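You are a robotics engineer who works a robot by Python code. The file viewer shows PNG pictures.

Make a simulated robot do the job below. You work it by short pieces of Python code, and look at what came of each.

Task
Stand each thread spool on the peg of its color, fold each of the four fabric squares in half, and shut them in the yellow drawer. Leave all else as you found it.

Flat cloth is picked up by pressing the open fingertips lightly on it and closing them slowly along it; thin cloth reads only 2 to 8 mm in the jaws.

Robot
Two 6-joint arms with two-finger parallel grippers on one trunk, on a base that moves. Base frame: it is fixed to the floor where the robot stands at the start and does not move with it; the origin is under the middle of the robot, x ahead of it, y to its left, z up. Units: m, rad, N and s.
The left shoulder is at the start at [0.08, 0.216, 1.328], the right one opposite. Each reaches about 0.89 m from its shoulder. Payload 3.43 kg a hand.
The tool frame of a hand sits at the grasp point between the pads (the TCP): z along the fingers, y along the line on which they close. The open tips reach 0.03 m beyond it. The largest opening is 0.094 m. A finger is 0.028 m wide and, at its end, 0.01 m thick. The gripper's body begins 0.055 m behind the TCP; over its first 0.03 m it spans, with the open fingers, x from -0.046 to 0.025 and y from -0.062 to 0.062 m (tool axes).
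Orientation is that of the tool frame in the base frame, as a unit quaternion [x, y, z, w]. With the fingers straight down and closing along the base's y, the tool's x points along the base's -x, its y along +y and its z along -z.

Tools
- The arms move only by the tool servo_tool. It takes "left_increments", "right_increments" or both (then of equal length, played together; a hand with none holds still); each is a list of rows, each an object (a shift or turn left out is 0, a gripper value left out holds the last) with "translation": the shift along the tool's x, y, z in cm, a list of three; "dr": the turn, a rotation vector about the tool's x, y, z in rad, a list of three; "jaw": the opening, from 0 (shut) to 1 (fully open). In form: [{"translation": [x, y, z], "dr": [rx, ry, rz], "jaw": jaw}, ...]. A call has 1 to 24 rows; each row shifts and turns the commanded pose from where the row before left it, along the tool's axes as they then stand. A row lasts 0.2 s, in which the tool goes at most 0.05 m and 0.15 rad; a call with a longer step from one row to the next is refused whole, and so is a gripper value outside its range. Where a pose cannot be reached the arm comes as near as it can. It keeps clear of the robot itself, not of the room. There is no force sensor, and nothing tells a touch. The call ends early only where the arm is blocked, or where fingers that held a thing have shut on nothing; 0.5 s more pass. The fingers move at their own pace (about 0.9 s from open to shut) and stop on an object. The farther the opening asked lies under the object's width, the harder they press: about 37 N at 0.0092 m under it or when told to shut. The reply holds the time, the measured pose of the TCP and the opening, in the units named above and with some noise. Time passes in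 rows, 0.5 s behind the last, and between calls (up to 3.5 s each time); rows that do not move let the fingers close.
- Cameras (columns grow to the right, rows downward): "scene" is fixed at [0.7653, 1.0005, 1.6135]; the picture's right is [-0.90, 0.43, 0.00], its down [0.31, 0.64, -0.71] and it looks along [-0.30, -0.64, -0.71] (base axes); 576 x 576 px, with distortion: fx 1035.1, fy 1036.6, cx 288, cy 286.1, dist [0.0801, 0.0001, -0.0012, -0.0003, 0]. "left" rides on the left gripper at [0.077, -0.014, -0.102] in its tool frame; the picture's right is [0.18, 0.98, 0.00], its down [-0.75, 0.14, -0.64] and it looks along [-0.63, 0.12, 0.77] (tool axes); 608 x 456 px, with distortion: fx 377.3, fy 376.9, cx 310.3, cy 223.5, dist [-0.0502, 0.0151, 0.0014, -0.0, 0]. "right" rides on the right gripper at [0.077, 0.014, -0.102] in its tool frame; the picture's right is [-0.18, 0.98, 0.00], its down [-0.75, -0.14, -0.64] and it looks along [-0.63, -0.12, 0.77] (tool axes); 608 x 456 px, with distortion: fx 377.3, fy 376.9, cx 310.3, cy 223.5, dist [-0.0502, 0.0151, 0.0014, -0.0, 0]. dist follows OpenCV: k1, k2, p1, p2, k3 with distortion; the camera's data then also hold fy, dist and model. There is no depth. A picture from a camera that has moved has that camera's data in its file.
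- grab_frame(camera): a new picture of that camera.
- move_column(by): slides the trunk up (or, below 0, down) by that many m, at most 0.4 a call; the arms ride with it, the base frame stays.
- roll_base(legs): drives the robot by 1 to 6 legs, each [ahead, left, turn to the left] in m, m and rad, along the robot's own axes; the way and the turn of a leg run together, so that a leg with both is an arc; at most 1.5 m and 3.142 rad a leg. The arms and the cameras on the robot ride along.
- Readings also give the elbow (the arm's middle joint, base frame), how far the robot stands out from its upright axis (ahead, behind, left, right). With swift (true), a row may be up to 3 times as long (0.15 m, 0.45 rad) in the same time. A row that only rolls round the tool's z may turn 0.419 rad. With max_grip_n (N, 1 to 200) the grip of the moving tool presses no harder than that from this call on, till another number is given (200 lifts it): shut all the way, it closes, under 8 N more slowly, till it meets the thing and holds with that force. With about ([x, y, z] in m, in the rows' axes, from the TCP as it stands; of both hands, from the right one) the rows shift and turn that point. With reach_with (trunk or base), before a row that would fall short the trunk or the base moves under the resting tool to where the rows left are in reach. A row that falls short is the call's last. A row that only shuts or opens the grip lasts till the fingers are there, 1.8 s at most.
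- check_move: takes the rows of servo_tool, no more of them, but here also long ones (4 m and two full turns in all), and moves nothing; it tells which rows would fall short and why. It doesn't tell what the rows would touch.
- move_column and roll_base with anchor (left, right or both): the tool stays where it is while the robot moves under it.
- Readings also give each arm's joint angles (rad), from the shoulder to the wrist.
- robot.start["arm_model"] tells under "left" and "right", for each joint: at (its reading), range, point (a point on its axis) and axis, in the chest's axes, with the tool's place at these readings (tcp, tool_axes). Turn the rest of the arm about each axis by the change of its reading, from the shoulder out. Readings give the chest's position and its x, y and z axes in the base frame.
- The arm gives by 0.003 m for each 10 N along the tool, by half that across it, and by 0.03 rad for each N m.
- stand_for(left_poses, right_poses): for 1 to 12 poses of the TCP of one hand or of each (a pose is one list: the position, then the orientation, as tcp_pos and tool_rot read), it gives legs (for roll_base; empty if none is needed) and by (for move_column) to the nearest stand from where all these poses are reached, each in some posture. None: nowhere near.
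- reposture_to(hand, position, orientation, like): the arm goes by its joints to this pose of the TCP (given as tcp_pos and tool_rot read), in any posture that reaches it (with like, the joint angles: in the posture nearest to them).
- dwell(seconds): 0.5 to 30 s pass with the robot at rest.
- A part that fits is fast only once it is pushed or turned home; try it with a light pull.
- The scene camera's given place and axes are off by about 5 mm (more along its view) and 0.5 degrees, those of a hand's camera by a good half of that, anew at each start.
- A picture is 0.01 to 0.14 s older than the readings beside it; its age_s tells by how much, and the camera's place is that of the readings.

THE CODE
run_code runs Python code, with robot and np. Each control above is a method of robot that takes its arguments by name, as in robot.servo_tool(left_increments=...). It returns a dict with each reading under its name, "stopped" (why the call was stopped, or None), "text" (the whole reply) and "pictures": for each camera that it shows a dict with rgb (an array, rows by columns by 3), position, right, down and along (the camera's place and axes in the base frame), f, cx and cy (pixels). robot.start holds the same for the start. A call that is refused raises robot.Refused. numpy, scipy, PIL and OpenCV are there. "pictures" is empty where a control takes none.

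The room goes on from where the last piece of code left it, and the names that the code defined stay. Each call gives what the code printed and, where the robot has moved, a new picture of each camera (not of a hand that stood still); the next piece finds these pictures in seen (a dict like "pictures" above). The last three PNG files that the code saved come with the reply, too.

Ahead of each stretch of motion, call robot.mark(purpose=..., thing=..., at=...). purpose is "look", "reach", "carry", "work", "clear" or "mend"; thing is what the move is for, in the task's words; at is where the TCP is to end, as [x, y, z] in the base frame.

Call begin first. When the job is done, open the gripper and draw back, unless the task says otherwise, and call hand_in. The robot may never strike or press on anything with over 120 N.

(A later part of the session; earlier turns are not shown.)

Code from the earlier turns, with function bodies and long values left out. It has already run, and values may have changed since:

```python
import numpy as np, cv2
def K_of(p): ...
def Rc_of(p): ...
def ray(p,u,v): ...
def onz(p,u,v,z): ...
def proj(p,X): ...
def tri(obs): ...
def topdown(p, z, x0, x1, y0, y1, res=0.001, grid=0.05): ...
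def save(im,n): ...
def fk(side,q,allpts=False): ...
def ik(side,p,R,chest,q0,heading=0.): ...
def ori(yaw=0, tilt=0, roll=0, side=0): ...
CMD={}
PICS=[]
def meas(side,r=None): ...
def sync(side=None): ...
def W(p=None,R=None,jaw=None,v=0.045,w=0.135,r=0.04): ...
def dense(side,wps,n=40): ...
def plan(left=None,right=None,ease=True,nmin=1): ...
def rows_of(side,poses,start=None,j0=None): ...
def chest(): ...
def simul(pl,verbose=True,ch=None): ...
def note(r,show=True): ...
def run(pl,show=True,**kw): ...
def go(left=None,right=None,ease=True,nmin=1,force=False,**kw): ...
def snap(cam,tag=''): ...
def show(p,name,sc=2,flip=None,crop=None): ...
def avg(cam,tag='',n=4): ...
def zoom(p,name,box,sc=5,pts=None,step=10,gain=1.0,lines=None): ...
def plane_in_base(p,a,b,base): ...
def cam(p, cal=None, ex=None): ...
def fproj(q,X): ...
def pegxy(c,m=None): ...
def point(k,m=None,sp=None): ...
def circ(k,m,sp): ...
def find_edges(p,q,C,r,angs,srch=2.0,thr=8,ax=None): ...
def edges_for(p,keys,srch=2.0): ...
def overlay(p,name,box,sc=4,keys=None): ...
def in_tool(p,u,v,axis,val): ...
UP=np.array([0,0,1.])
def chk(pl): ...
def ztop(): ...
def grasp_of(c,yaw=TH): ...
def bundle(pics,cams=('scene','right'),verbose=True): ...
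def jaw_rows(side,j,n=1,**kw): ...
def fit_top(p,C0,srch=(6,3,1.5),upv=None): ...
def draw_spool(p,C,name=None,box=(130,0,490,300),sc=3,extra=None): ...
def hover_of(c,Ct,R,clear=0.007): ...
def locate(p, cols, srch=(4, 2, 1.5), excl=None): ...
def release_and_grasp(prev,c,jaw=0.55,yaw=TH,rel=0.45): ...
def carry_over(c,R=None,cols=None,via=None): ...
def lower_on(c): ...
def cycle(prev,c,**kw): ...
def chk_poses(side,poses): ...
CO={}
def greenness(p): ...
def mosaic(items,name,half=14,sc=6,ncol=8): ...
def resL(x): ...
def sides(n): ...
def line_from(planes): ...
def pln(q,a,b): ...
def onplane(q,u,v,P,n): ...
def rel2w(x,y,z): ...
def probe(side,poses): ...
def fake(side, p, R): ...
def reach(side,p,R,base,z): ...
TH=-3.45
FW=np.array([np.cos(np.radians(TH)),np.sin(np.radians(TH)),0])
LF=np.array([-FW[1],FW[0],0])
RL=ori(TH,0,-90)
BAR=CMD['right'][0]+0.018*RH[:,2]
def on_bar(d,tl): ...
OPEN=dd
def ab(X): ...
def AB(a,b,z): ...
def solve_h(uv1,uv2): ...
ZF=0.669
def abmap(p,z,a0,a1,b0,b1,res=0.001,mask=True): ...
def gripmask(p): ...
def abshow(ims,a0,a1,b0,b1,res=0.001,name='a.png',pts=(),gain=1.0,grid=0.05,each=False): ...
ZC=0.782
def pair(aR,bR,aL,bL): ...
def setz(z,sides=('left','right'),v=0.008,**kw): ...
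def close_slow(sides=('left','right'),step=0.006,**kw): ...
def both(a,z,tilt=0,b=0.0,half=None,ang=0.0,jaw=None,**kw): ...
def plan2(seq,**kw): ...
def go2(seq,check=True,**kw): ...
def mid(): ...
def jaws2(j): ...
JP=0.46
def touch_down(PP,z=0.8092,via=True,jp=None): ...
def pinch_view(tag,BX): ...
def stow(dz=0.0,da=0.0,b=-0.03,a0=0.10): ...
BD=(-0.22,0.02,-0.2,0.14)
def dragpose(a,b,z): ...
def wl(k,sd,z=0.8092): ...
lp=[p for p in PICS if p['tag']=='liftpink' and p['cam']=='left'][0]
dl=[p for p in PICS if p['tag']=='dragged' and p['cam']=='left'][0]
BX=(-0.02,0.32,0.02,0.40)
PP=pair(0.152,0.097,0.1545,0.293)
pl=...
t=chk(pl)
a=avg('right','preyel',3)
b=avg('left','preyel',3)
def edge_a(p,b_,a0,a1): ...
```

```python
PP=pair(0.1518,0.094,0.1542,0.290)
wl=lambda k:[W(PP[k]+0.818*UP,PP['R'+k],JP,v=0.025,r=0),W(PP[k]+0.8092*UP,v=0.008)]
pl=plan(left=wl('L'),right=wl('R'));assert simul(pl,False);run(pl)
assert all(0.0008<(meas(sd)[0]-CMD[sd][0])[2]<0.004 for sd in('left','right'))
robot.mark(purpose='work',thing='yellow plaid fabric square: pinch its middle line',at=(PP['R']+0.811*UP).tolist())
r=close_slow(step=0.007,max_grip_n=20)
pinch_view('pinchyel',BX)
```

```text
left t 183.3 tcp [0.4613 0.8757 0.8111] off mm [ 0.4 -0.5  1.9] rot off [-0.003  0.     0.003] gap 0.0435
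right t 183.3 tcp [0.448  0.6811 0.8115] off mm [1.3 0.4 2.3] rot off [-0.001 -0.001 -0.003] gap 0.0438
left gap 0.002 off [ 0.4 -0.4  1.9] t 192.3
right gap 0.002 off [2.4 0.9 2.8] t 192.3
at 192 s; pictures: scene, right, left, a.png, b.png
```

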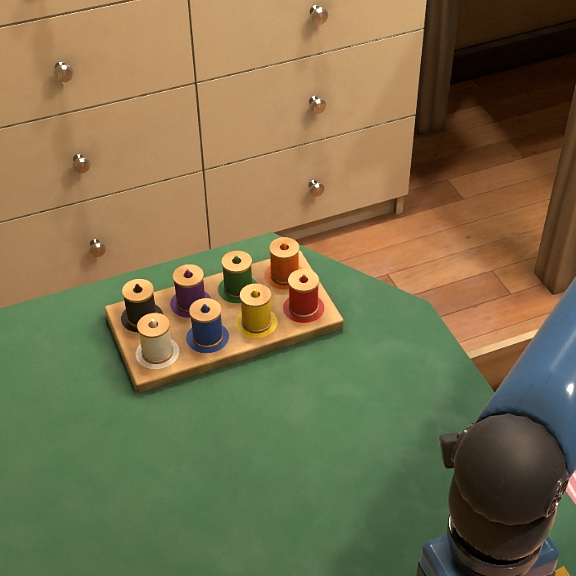

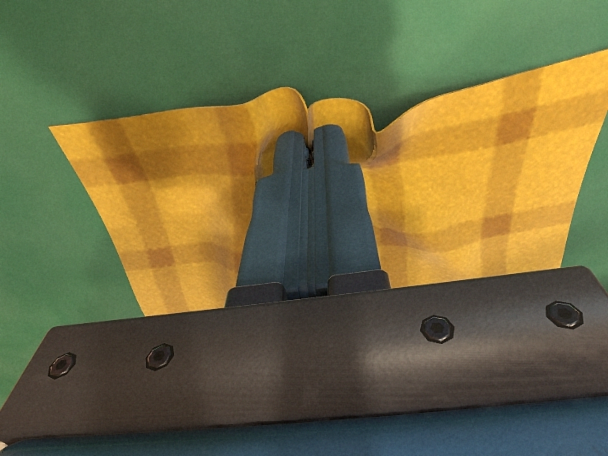

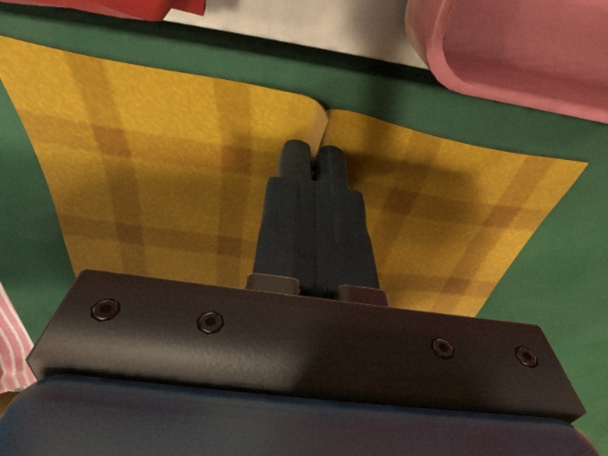

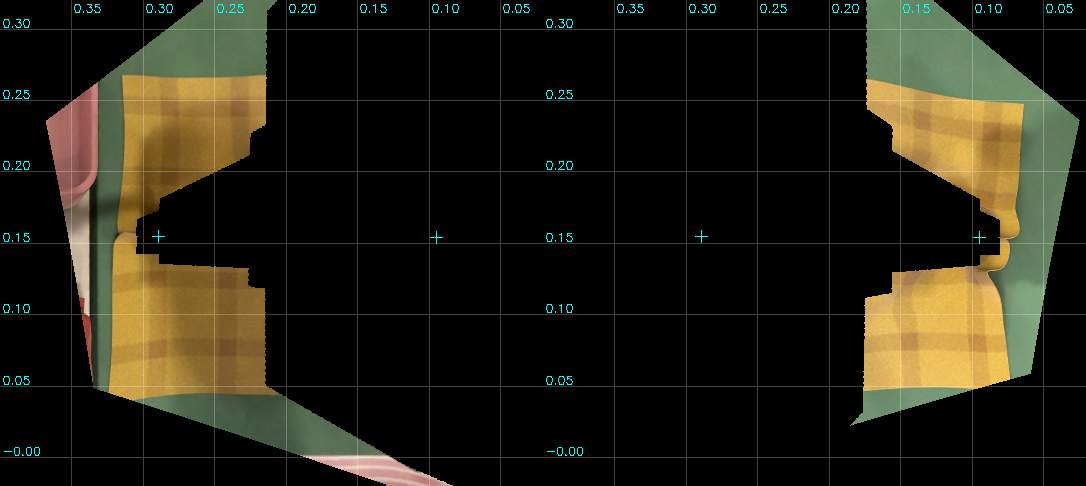

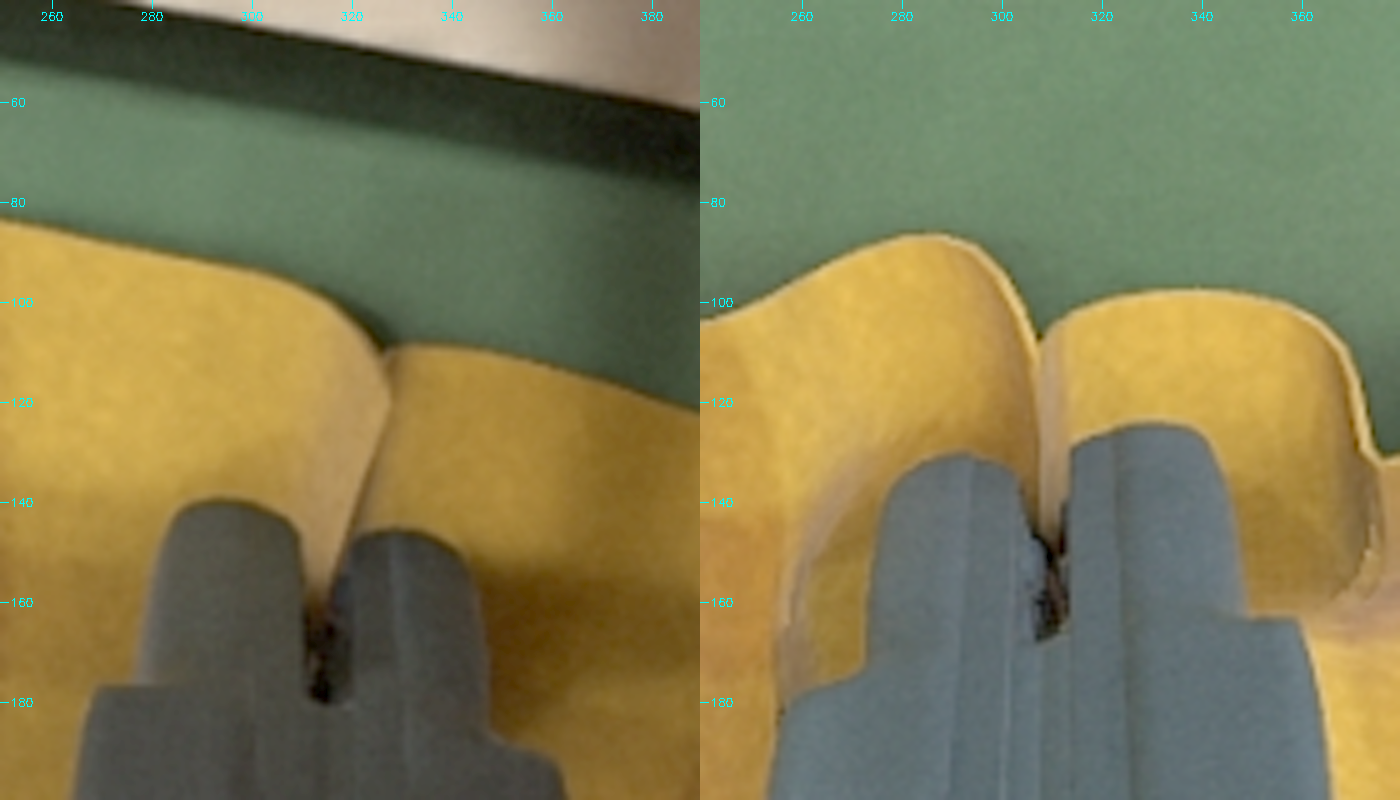

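```python
m,HALF,ang=mid();print(m,HALF,ang)
robot.mark(purpose='work',thing='yellow plaid fabric square: lift by its middle line to fold it',at=AB(m[0],m[1]-HALF,0.93).tolist())
go2([both(m[0],0.858,0,m[1],ang=ang,v=0.02)])
a=avg('right','halfyel',2);b=avg('left','halfyel',2)
save(np.hstack([zoom(b,None,(160,0,460,220),2,step=40,gain=1.5),zoom(a,None,(160,0,460,220),2,step=40,gain=1.2)]),'a.png')
```

```text
[0.153  0.192  0.8092] 0.09800734666340072 -0.7015459123452398
left t 193.5 tcp [0.4614 0.8758 0.8578] off mm [ 0.5 -0.4 -0.2] rot off [-0.005  0.006  0.   ] gap 0.002
right t 193.5 tcp [0.4475 0.681  0.8569] off mm [ 0.8  0.3 -1.1] rot off [0.002 0.004 0.005] gap 0.002
at 194 s; pictures: scene, right, left, a.png
```

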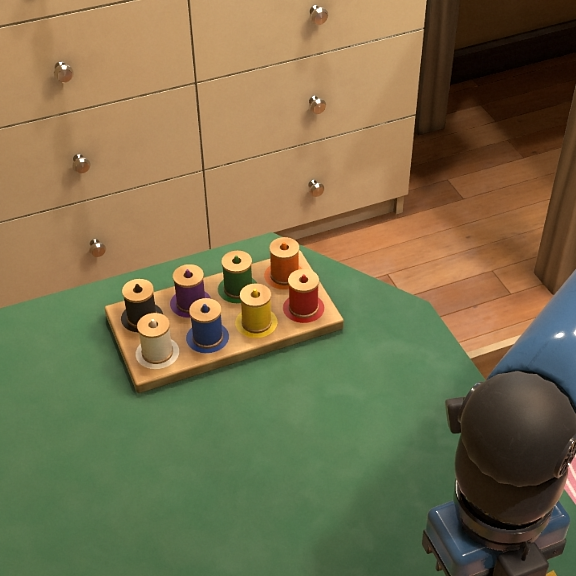

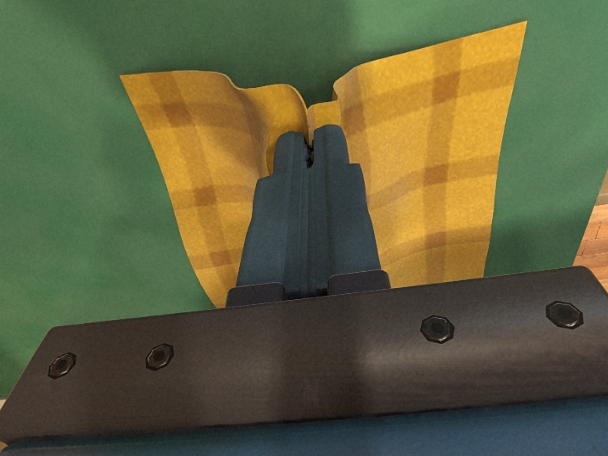

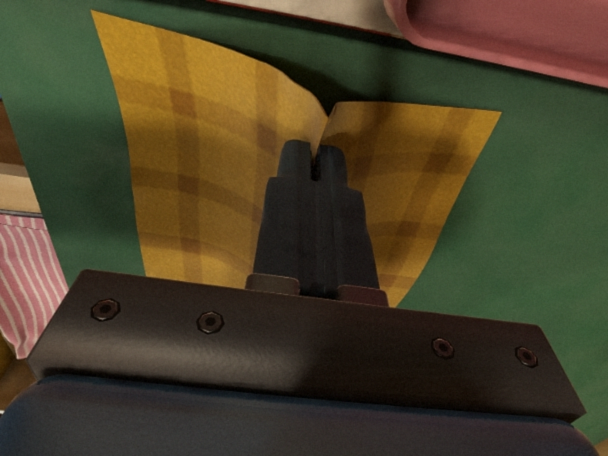

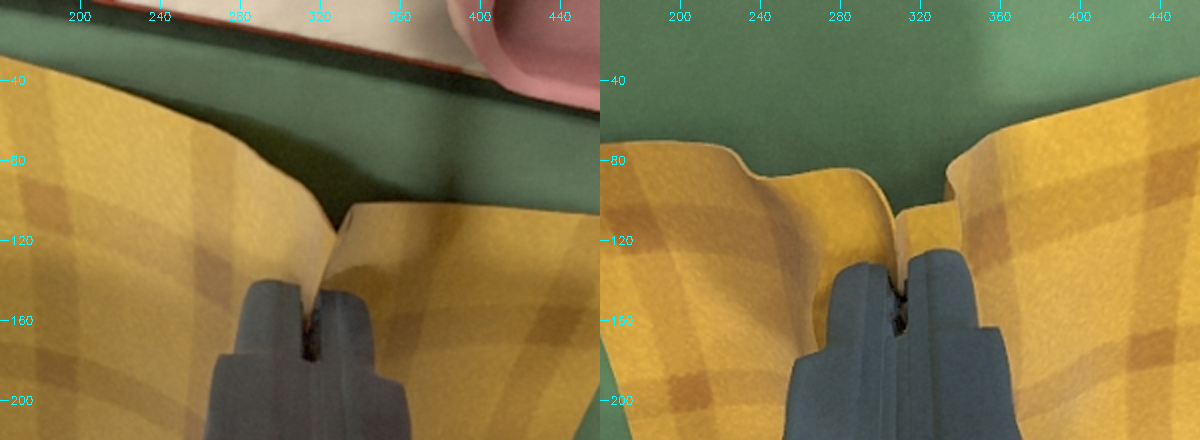

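```python
pa=[p for p in PICS if p['tag']=='pinchyel' and p['cam']=='right'][0]
def enh(p,box,sc=5):
    im=zoom(p,None,box,sc,step=20);lab=cv2.cvtColor(im,cv2.COLOR_RGB2LAB);lab[...,0]=cv2.createCLAHE(2.5,(4,4)).apply(lab[...,0]);return cv2.cvtColor(lab,cv2.COLOR_LAB2RGB)
a=avg('right','halfyel',4)
save(np.hstack([enh(pa,(210,50,420,300),3),enh(a,(210,50,420,300),3)]),'a.png')
save(enh(a,(220,60,400,220),7),'b.png')
```

```text
at 194 s; pictures: a.png, b.png
```

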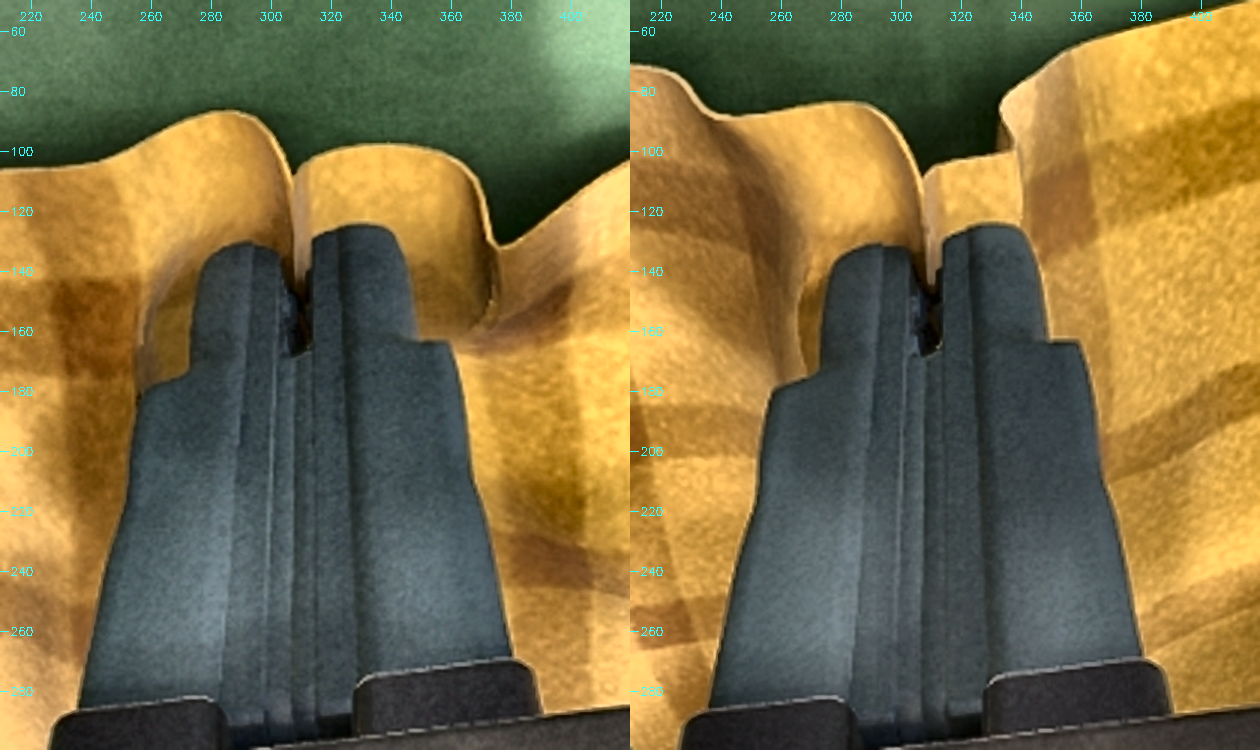

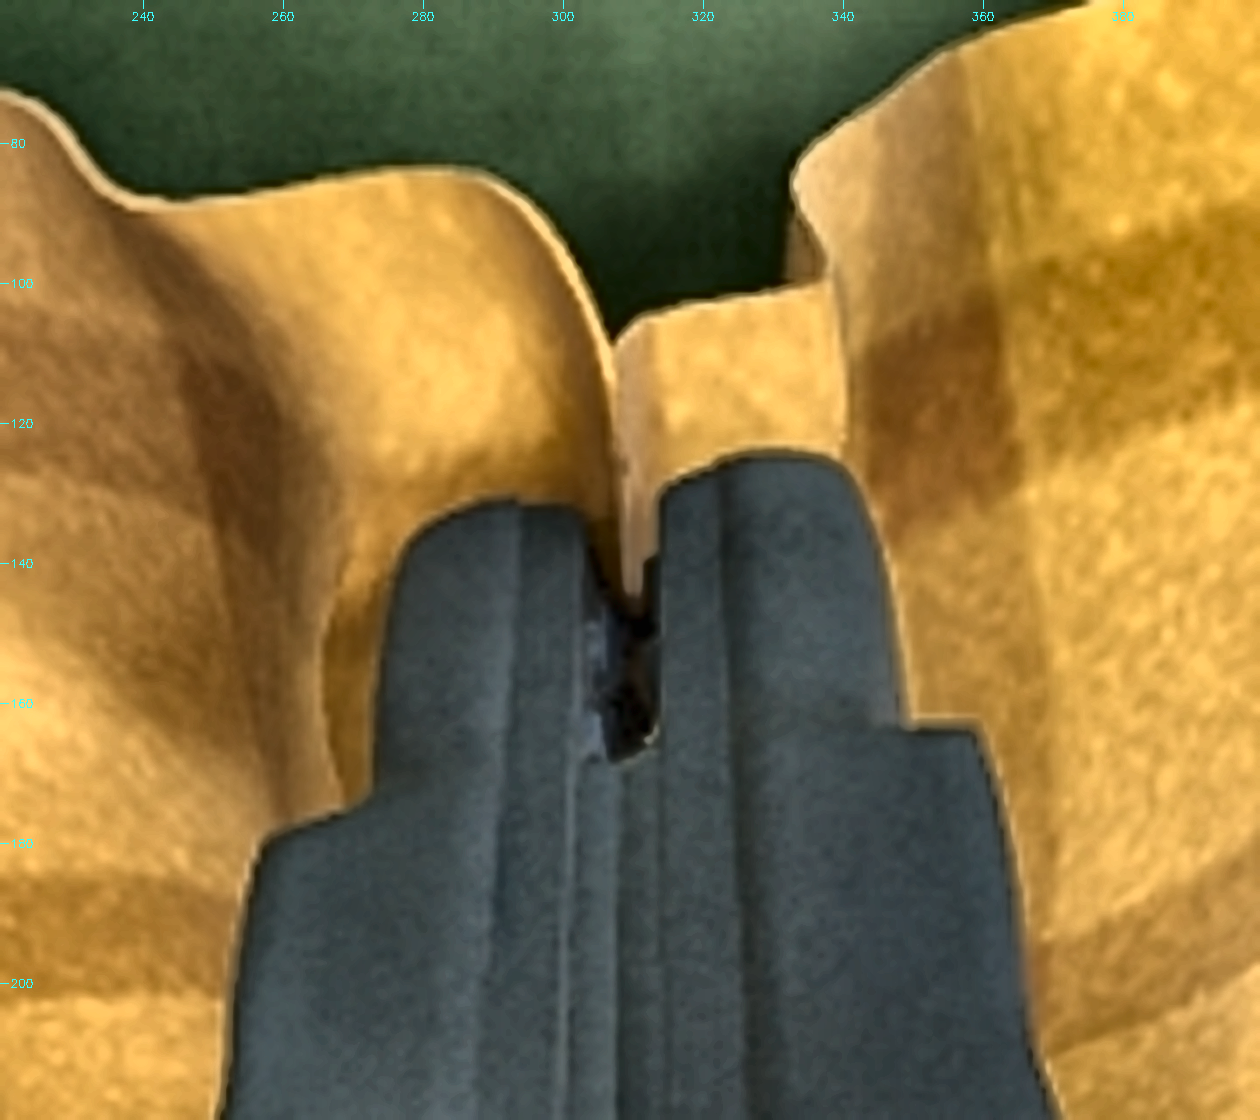

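```python
go2([both(m[0],0.935,11,m[1],ang=ang,v=0.03,r=0.015),both(0.15,0.935,11,-0.033,v=0.035,r=0.015)])
a=avg('right','liftyel',2);b=avg('left','liftyel',2);c=avg('scene','liftyel',2)
save(np.hstack([enh(b,(200,0,400,300),3),enh(a,(210,0,430,300),3)]),'a.png')
save(enh(c,(290,280,530,576),4),'b.png')
```

```text
left t 196.0 tcp [0.4434 0.6507 0.9353] off mm [ 0.3 -1.2  0.3] rot off [-0.001  0.001 -0.004] gap 0.002
right t 196.0 tcp [0.4329 0.4556 0.9331] off mm [ 1.6 -0.6 -1.9] rot off [ 0.005  0.006 -0.   ] gap 0.002
at 197 s; pictures: scene, right, left, a.png, b.png
```

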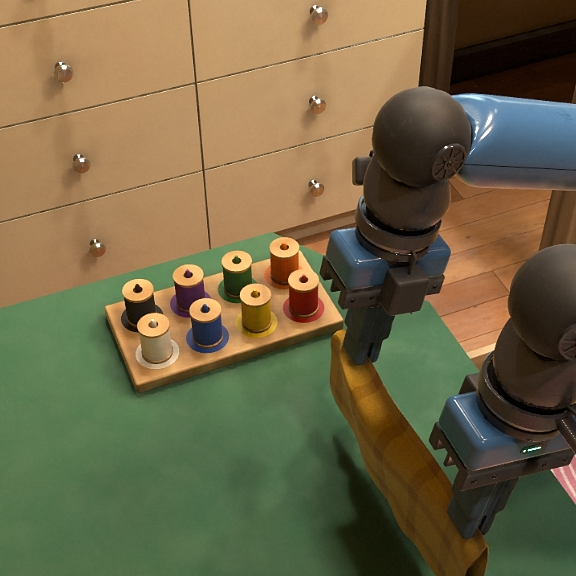

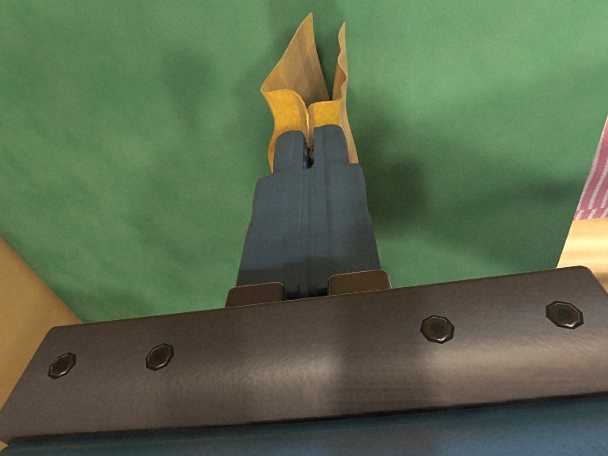

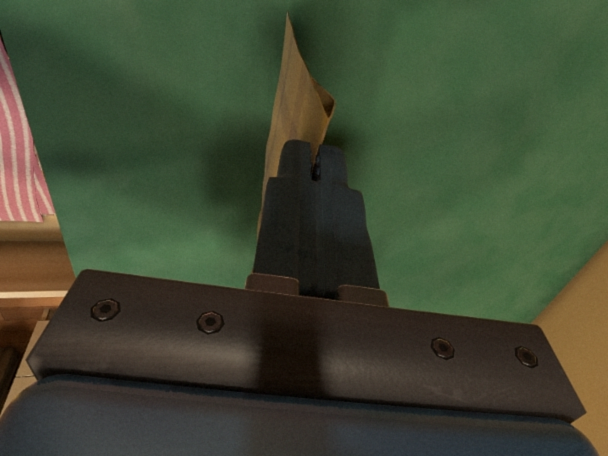

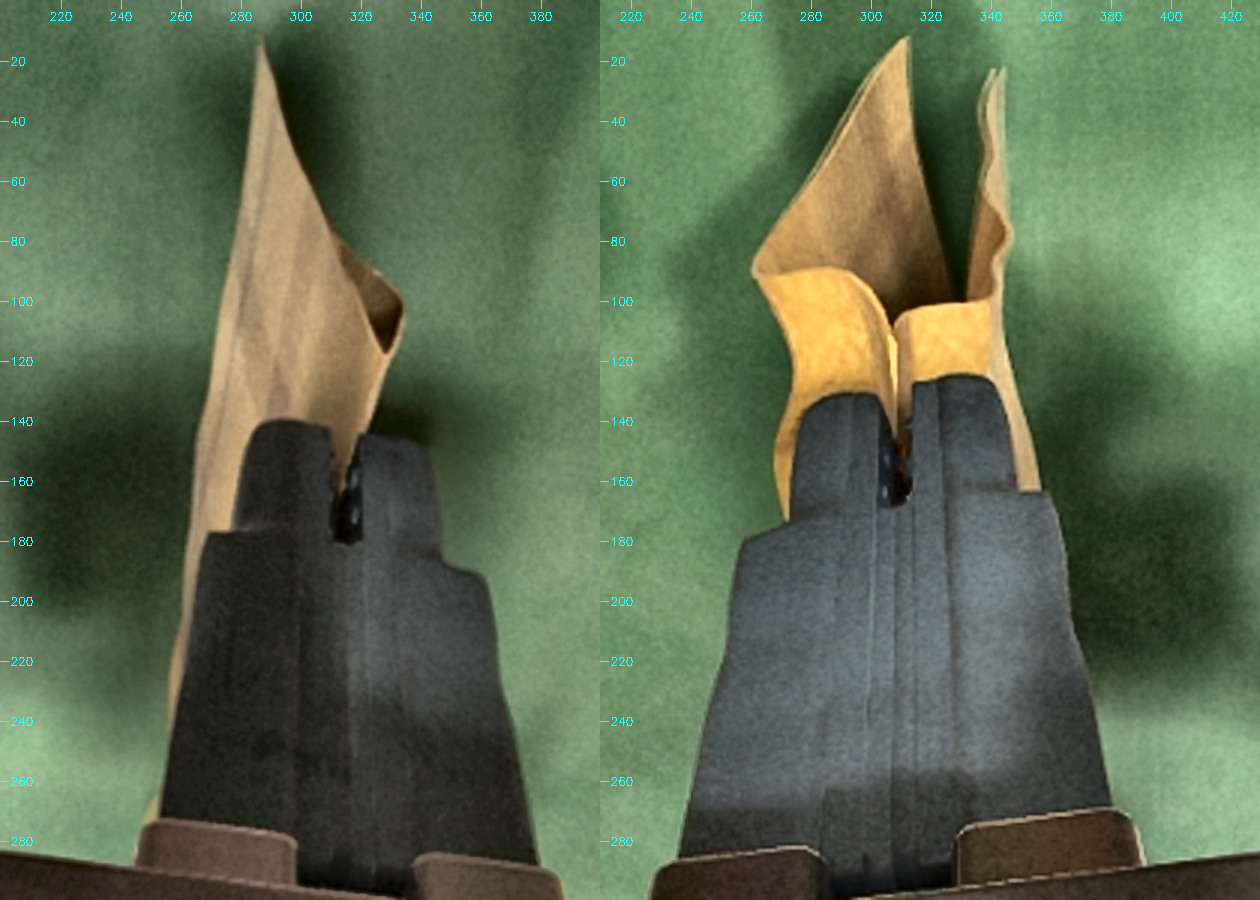

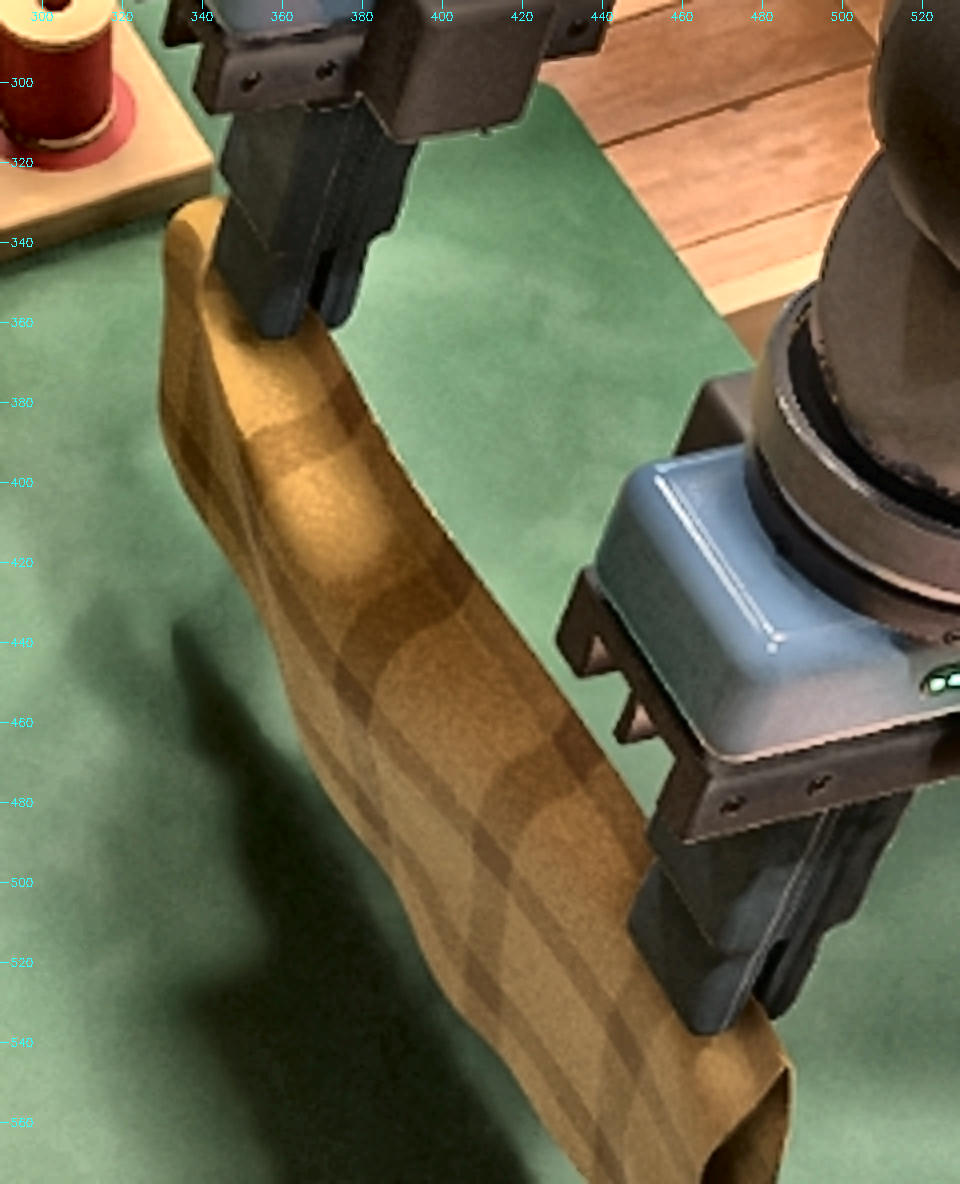

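```python
b_=-0.033
robot.mark(purpose='carry',thing='folded yellow fabric square to the yellow drawer',at=AB(-0.152,-0.131,0.733).tolist())
go2([both(0.10,0.912,9,b_,v=0.025),both(0.0,0.865,6,b_,v=0.025)])
a=avg('right','trailyel',2);b=avg('left','trailyel',2);c=avg('scene','trailyel',2)
save(np.hstack([enh(b,(260,0,480,300),3),enh(a,(160,0,400,300),3)]),'a.png')
```

```text
left t 199.0 tcp [0.2936 0.6604 0.8654] off mm [ 0.2 -0.5  0.4] rot off [-0.001  0.001 -0.002] gap 0.002
right t 199.0 tcp [0.2826 0.4652 0.8638] off mm [ 1.  -0.  -1.2] rot off [ 0.002 -0.004 -0.001] gap 0.002
at 199 s; pictures: scene, right, left, a.png
```

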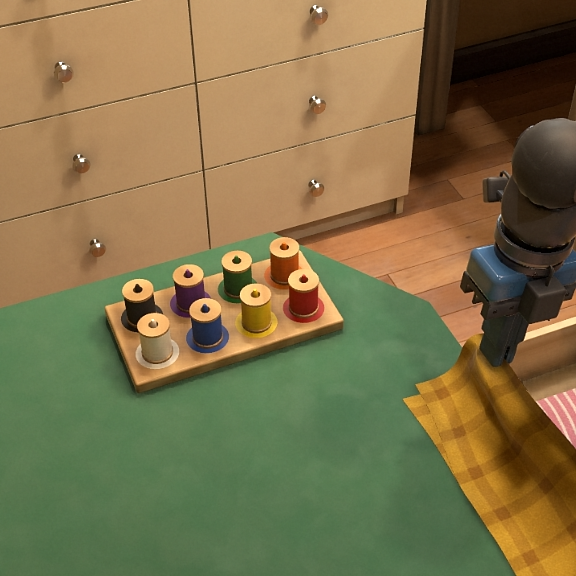

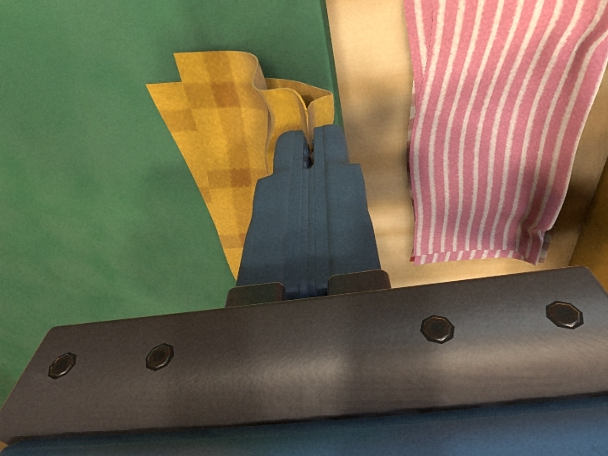

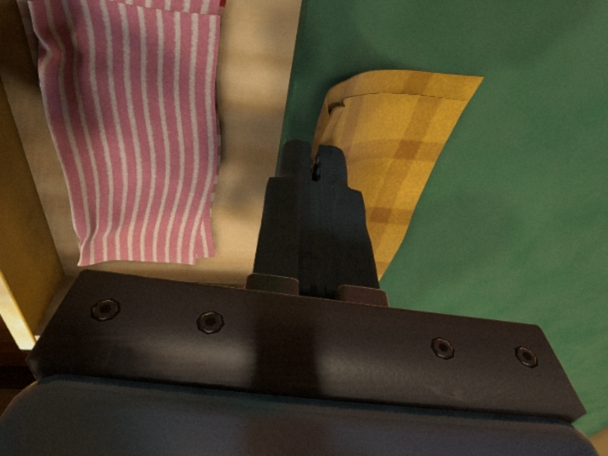

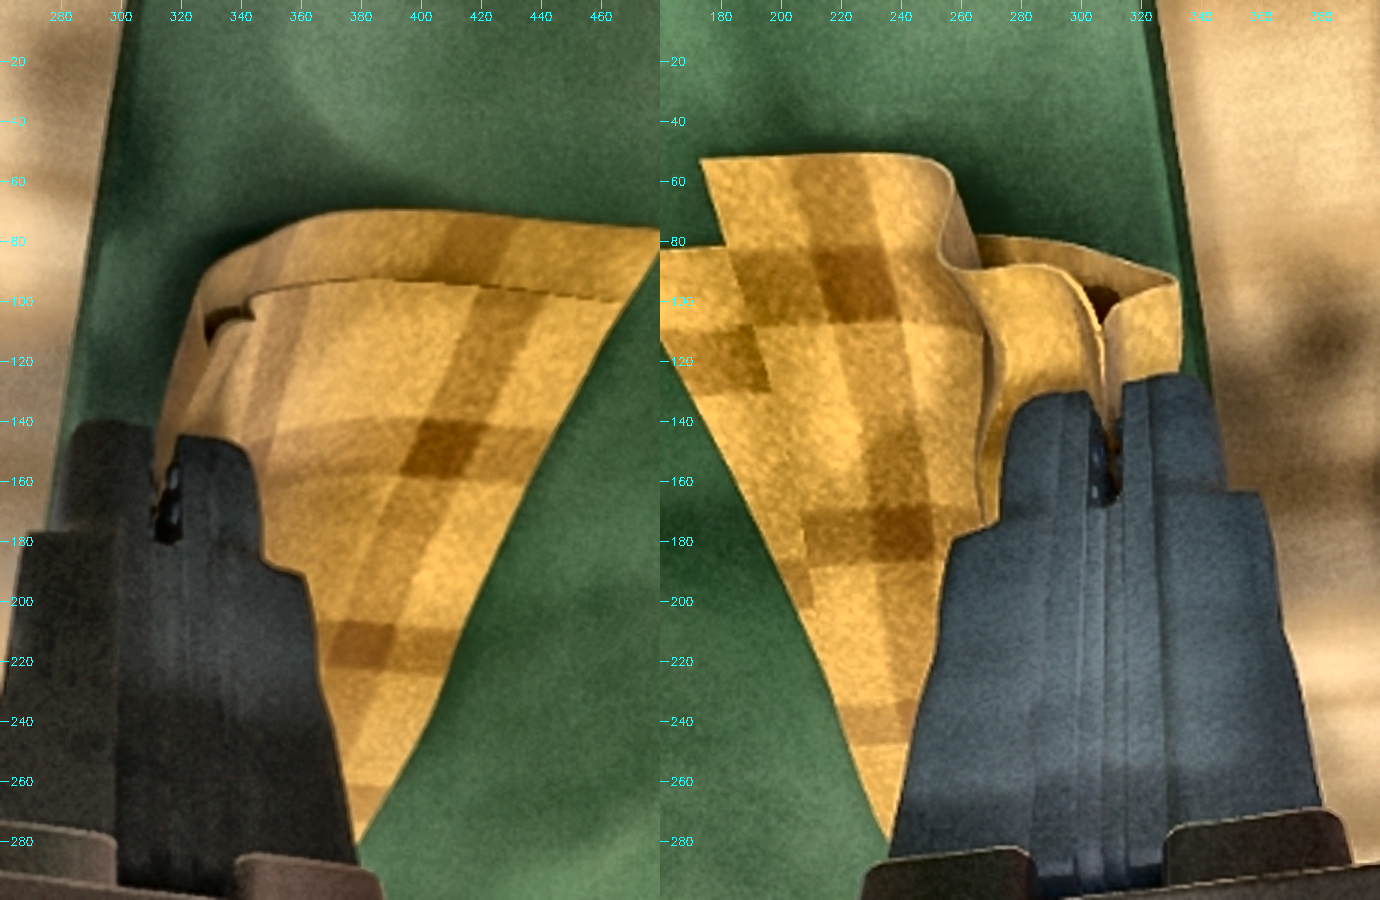

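```python
dz=0.015
go2([both(-0.056,0.838,5,b_,v=0.025),both(-0.098,0.788+0.008,4,b_,v=0.022),both(-0.116,0.767+0.008,3,b_,v=0.014),both(-0.140,0.737+0.012,3,b_,v=0.015),both(-0.153,0.719+dz,3,b_,v=0.015)])
a0=avg('right','downyel',2);b0=avg('left','downyel',2)
abshow([abmap(p,ZF+0.014,*BD,res=0.0005) for p in(b0,a0)],*BD,res=0.0005,gain=1.3,each=True)
```

```text
left t 202.0 tcp [0.1405 0.67   0.7346] off mm [-0.2 -0.1  0.6] rot off [-0.005  0.003 -0.001] gap 0.002
right t 202.0 tcp [0.13   0.4745 0.7328] off mm [ 1.1  0.1 -1.2] rot off [ 0.003 -0.     0.001] gap 0.002
at 202 s; pictures: scene, right, left, a.png
```

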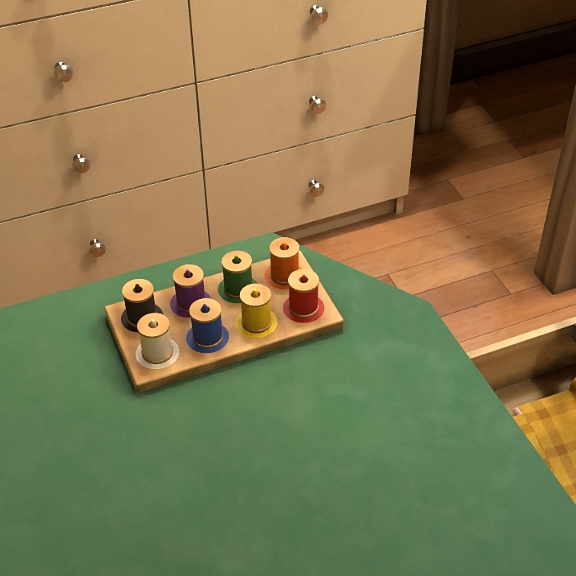

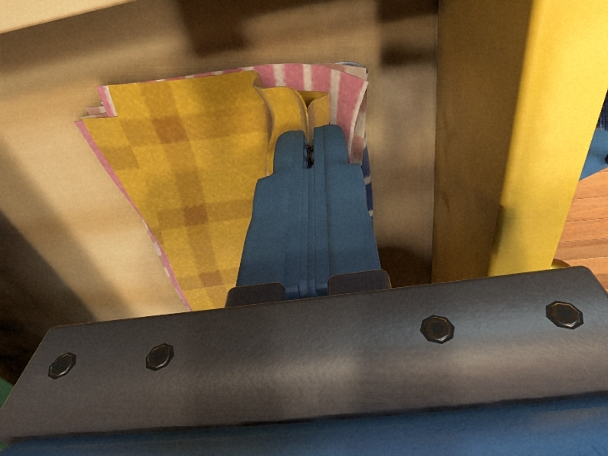

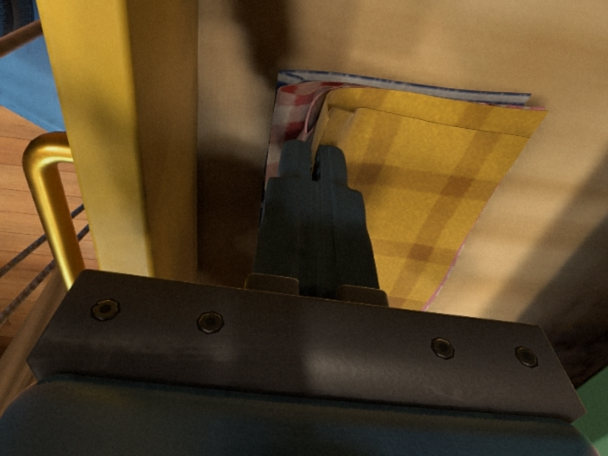

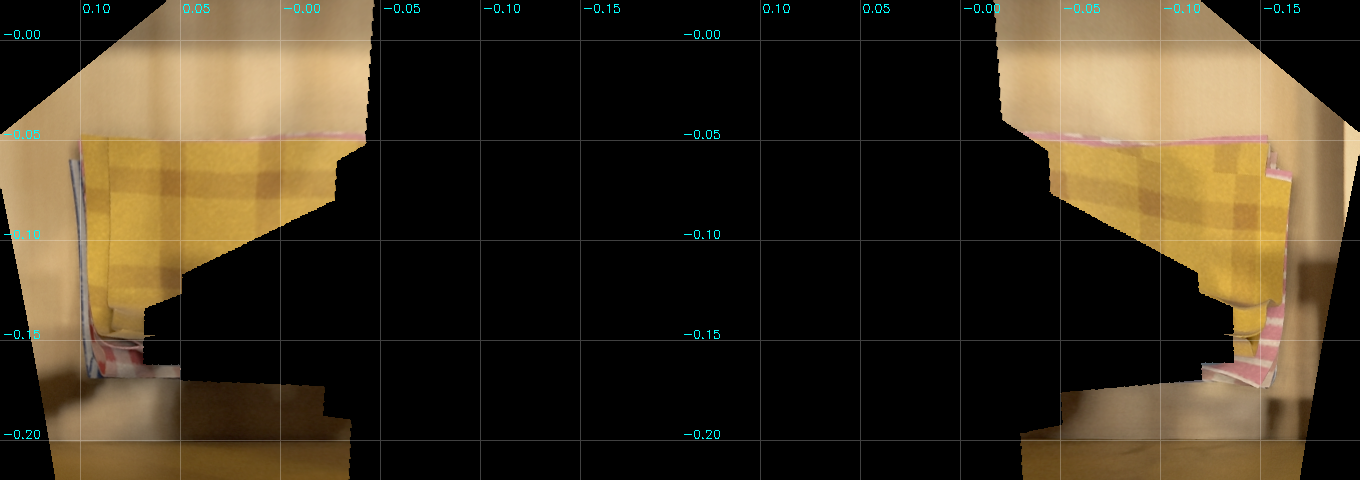

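```python
robot.mark(purpose='clear',thing='folded yellow fabric square',at=AB(-0.13,-0.125,0.86).tolist())
jaws2(0.21)
go2([both(-0.166,0.741,2,b_,v=0.01,r=0.005),both(-0.166,0.775,0,b_,v=0.028,r=0.015),both(-0.13,0.86,0,-0.025,jaw=0.6,v=0.04)])
a=avg('right','afteryel');b=avg('left','afteryel')
abshow([abmap(p,ZF+0.018,*BD,res=0.0005) for p in(b,a)],*BD,res=0.0005,gain=1.3,each=True)
save(np.hstack([enh(b,(220,0,440,300),3),enh(a,(180,0,420,300),3)]),'b.png')
```

```text
gaps 0.02 0.02
left t 204.4 tcp [0.1646 0.6769 0.8615] off mm [0.5 0.2 1.5] rot off [-0.004  0.007 -0.002] gap 0.0563
right t 204.4 tcp [0.1532 0.4807 0.8596] off mm [ 0.9 -0.3 -0.4] rot off [0.004 0.001 0.001] gap 0.0568
at 204 s; pictures: scene, right, left, a.png, b.png
```

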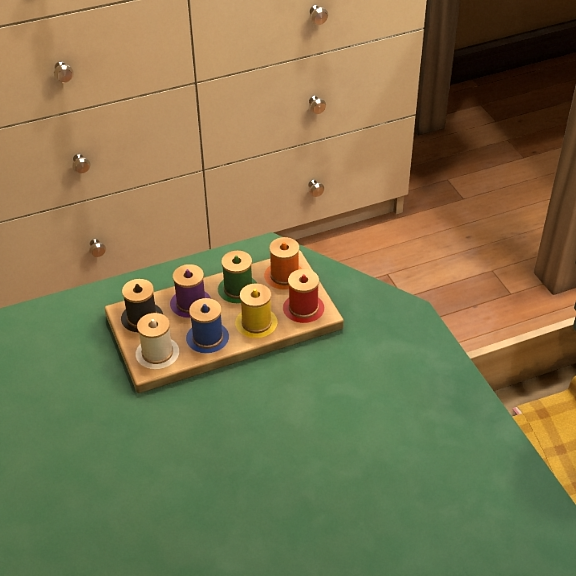

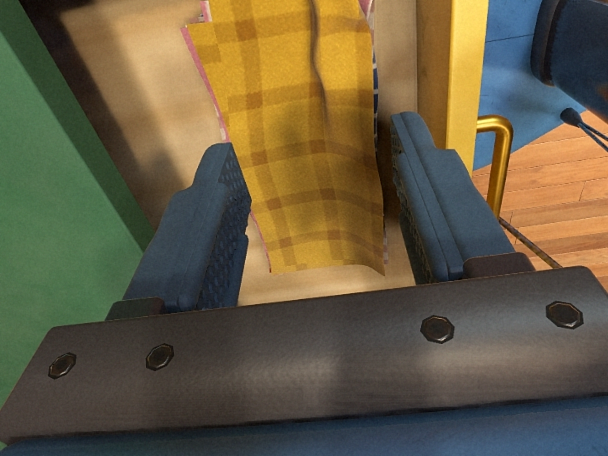

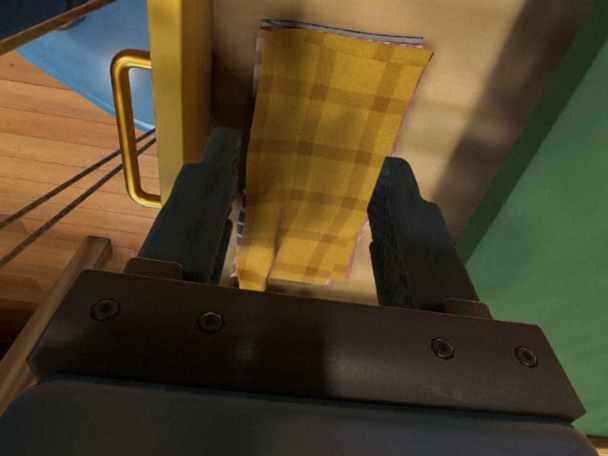

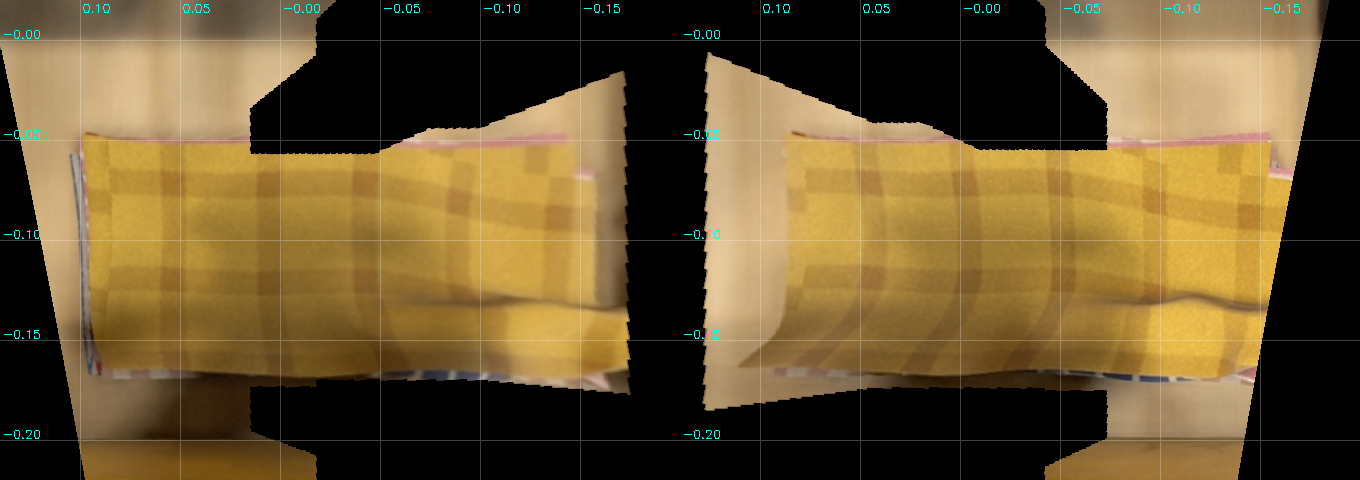

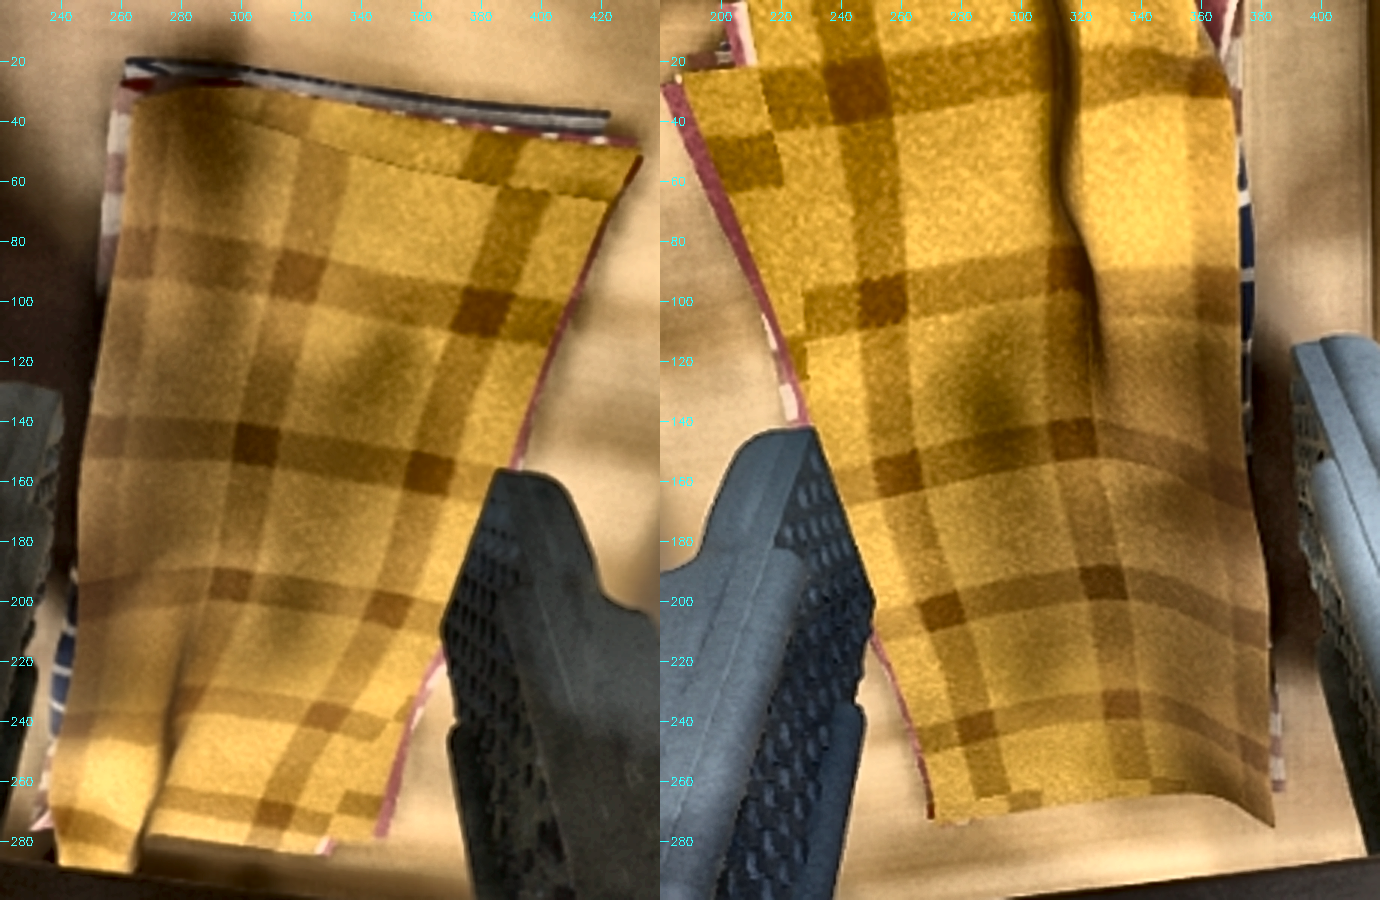

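```python
for nm,ul,ur in[('left end',(264,33),(384,275)),('b1',(259,84),(384,250)),('b2',(250,144),(382,210)),('b3',(246,197),(376,163)),('b4',(240,240),(373,99)),('b5',(238,270),(369,27)),('step b5',(265,277),(320,20)),('step b4',(275,241),(327,97)),
                ('mid b1',(319,92),(333,235)),('mid b2',(305,147),(327,193)),('mid b3',(297,194),(318,146)),('out b1',(381,103),(285,242)),('out b3',(349,202),(259,158)),('out b5',(310,272),(245,28))]:
    X,e=tri([(cam(b),*ul),(cam(a),*ur)]);print(nm,ab(X),e)
```

```text
left end [-0.1624  0.0912  0.7037] [0.0008, 0.0008]
b1 [-0.1633  0.0574  0.7031] [0.0004, 0.0004]
b2 [-0.1649  0.0096  0.7032] [0.0, 0.0]
b3 [-0.1633 -0.0394  0.7062] [0.0003, 0.0003]
b4 [-0.1651 -0.0901  0.706 ] [0.0002, 0.0002]
b5 [-0.1657 -0.1352  0.7026] [0.0009, 0.0009]
step b5 [-0.1371 -0.1438  0.6994] [0.0005, 0.0005]
step b4 [-0.1333 -0.0935  0.6969] [0.0007, 0.0007]
mid b1 [-0.1182  0.0511  0.6797] [0.0005, 0.0005]
mid b2 [-0.1201  0.0015  0.678 ] [0.0005, 0.0005]
mid b3 [-0.1196 -0.0472  0.6792] [0.0002, 0.0002]
out b1 [-0.0693  0.0517  0.6796] [0.0, 0.0]
out b3 [-0.0699 -0.046   0.6807] [0.0002, 0.0002]
out b5 [-0.0881 -0.145   0.6828] [0.0006, 0.0006]
at 204 s; pictures: none, as the robot has not moved
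```

```python
# has the drawer moved? compare the handle with where it was left
for p,uvs in((a,[(503,150),(496,205)]),(b,[(120,90),(126,160)])): print([ab(onz(cam(p),*uv,BAR[2]))[:2] for uv in uvs],ab(BAR-OPEN*FW)[:2])
gC,RC=on_bar(OPEN,-4)
robot.mark(purpose='reach',thing='yellow drawer handle',at=gC.tolist())
pl=plan(right=[W(gC+0.125*UP+0.012*FW-0.02*LF,ori(TH,-2,90),0.3,r=0.04),W(gC-0.04*RC[:,2],RC,0.28,v=0.035,r=0),W(gC,RC,0.28,v=0.022)],left=[W(AB(-0.04,0.25,0.89),RL,0.9)])
# let the left hand get clear first
pl['left']=plan(left=[W(AB(-0.04,0.25,0.89),RL,0.9)])['left'];pl['left']+=[pl['left'][-1]]*(len(pl['right'])-len(pl['left']))
assert simul(pl);t=chk(pl);print(t)
```

```text
[array([-0.2588, -0.0329]), array([-0.26  ,  0.0203])] [-0.2571  0.    ]
[array([-0.2594,  0.0363]), array([-0.2616, -0.0219])] [-0.2571  0.    ]
left rows 9 err 0.0000 margin 0.015 jump 0.15 q [ 0.04 -0.09  0.    2.08  0.   -1.99 -1.6 ]
right rows 9 err 0.0000 margin 0.150 jump 0.20 q [-1.05 -0.35  0.    1.77  0.06 -1.46 -0.54]
every row is in reach
at 204 s; pictures: scene
```

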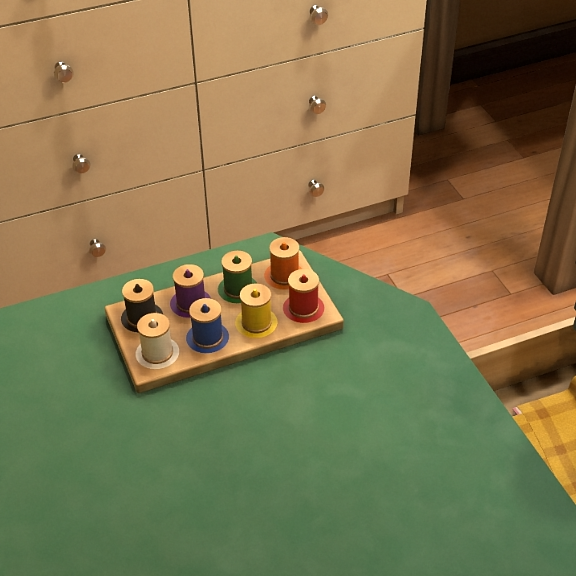

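```python
pl=plan(right=[W(gC+0.125*UP+0.008*FW-0.015*LF,ori(TH,-2,90),0.25,r=0.035),W(gC-0.036*RC[:,2],RC,0.24,v=0.03)])
pl['left']=plan(left=[W(AB(-0.04,0.25,0.885),RL,0.9)])['left'];n=max(len(v) for v in pl.values())
for k in pl: pl[k]+=[pl[k][-1]]*(n-len(pl[k]))
assert simul(pl);t=chk(pl);assert 'every row' in t,t
run(pl)
pC=avg('right','close0',2);q=cam(pC)
zoom(pC,'a.png',(130,0,490,300),3,step=20,gain=1.2,lines=[fproj(q,np.array([BAR-OPEN*FW+t*LF for t in np.linspace(-0.04,0.05,8)]))])
```

```text
right rows 8 err 0.0000 margin 0.149 jump 0.19 q [-1.04 -0.36  0.    1.9   0.06 -1.57 -0.54]
left rows 8 err 0.0000 margin 0.031 jump 0.15 q [ 0.04 -0.1   0.    2.07  0.   -1.98 -1.6 ]
right t 206.5 tcp [0.0376 0.611  0.758 ] off mm [ 1.  -0.3 -0.5] rot off [ 0.002 -0.001  0.002] gap 0.0229
left t 206.5 tcp [0.2653 0.8482 0.8855] off mm [0.7 0.2 0.5] rot off [-0.001  0.001 -0.002] gap 0.085
at 207 s; pictures: scene, right, left, a.png
```

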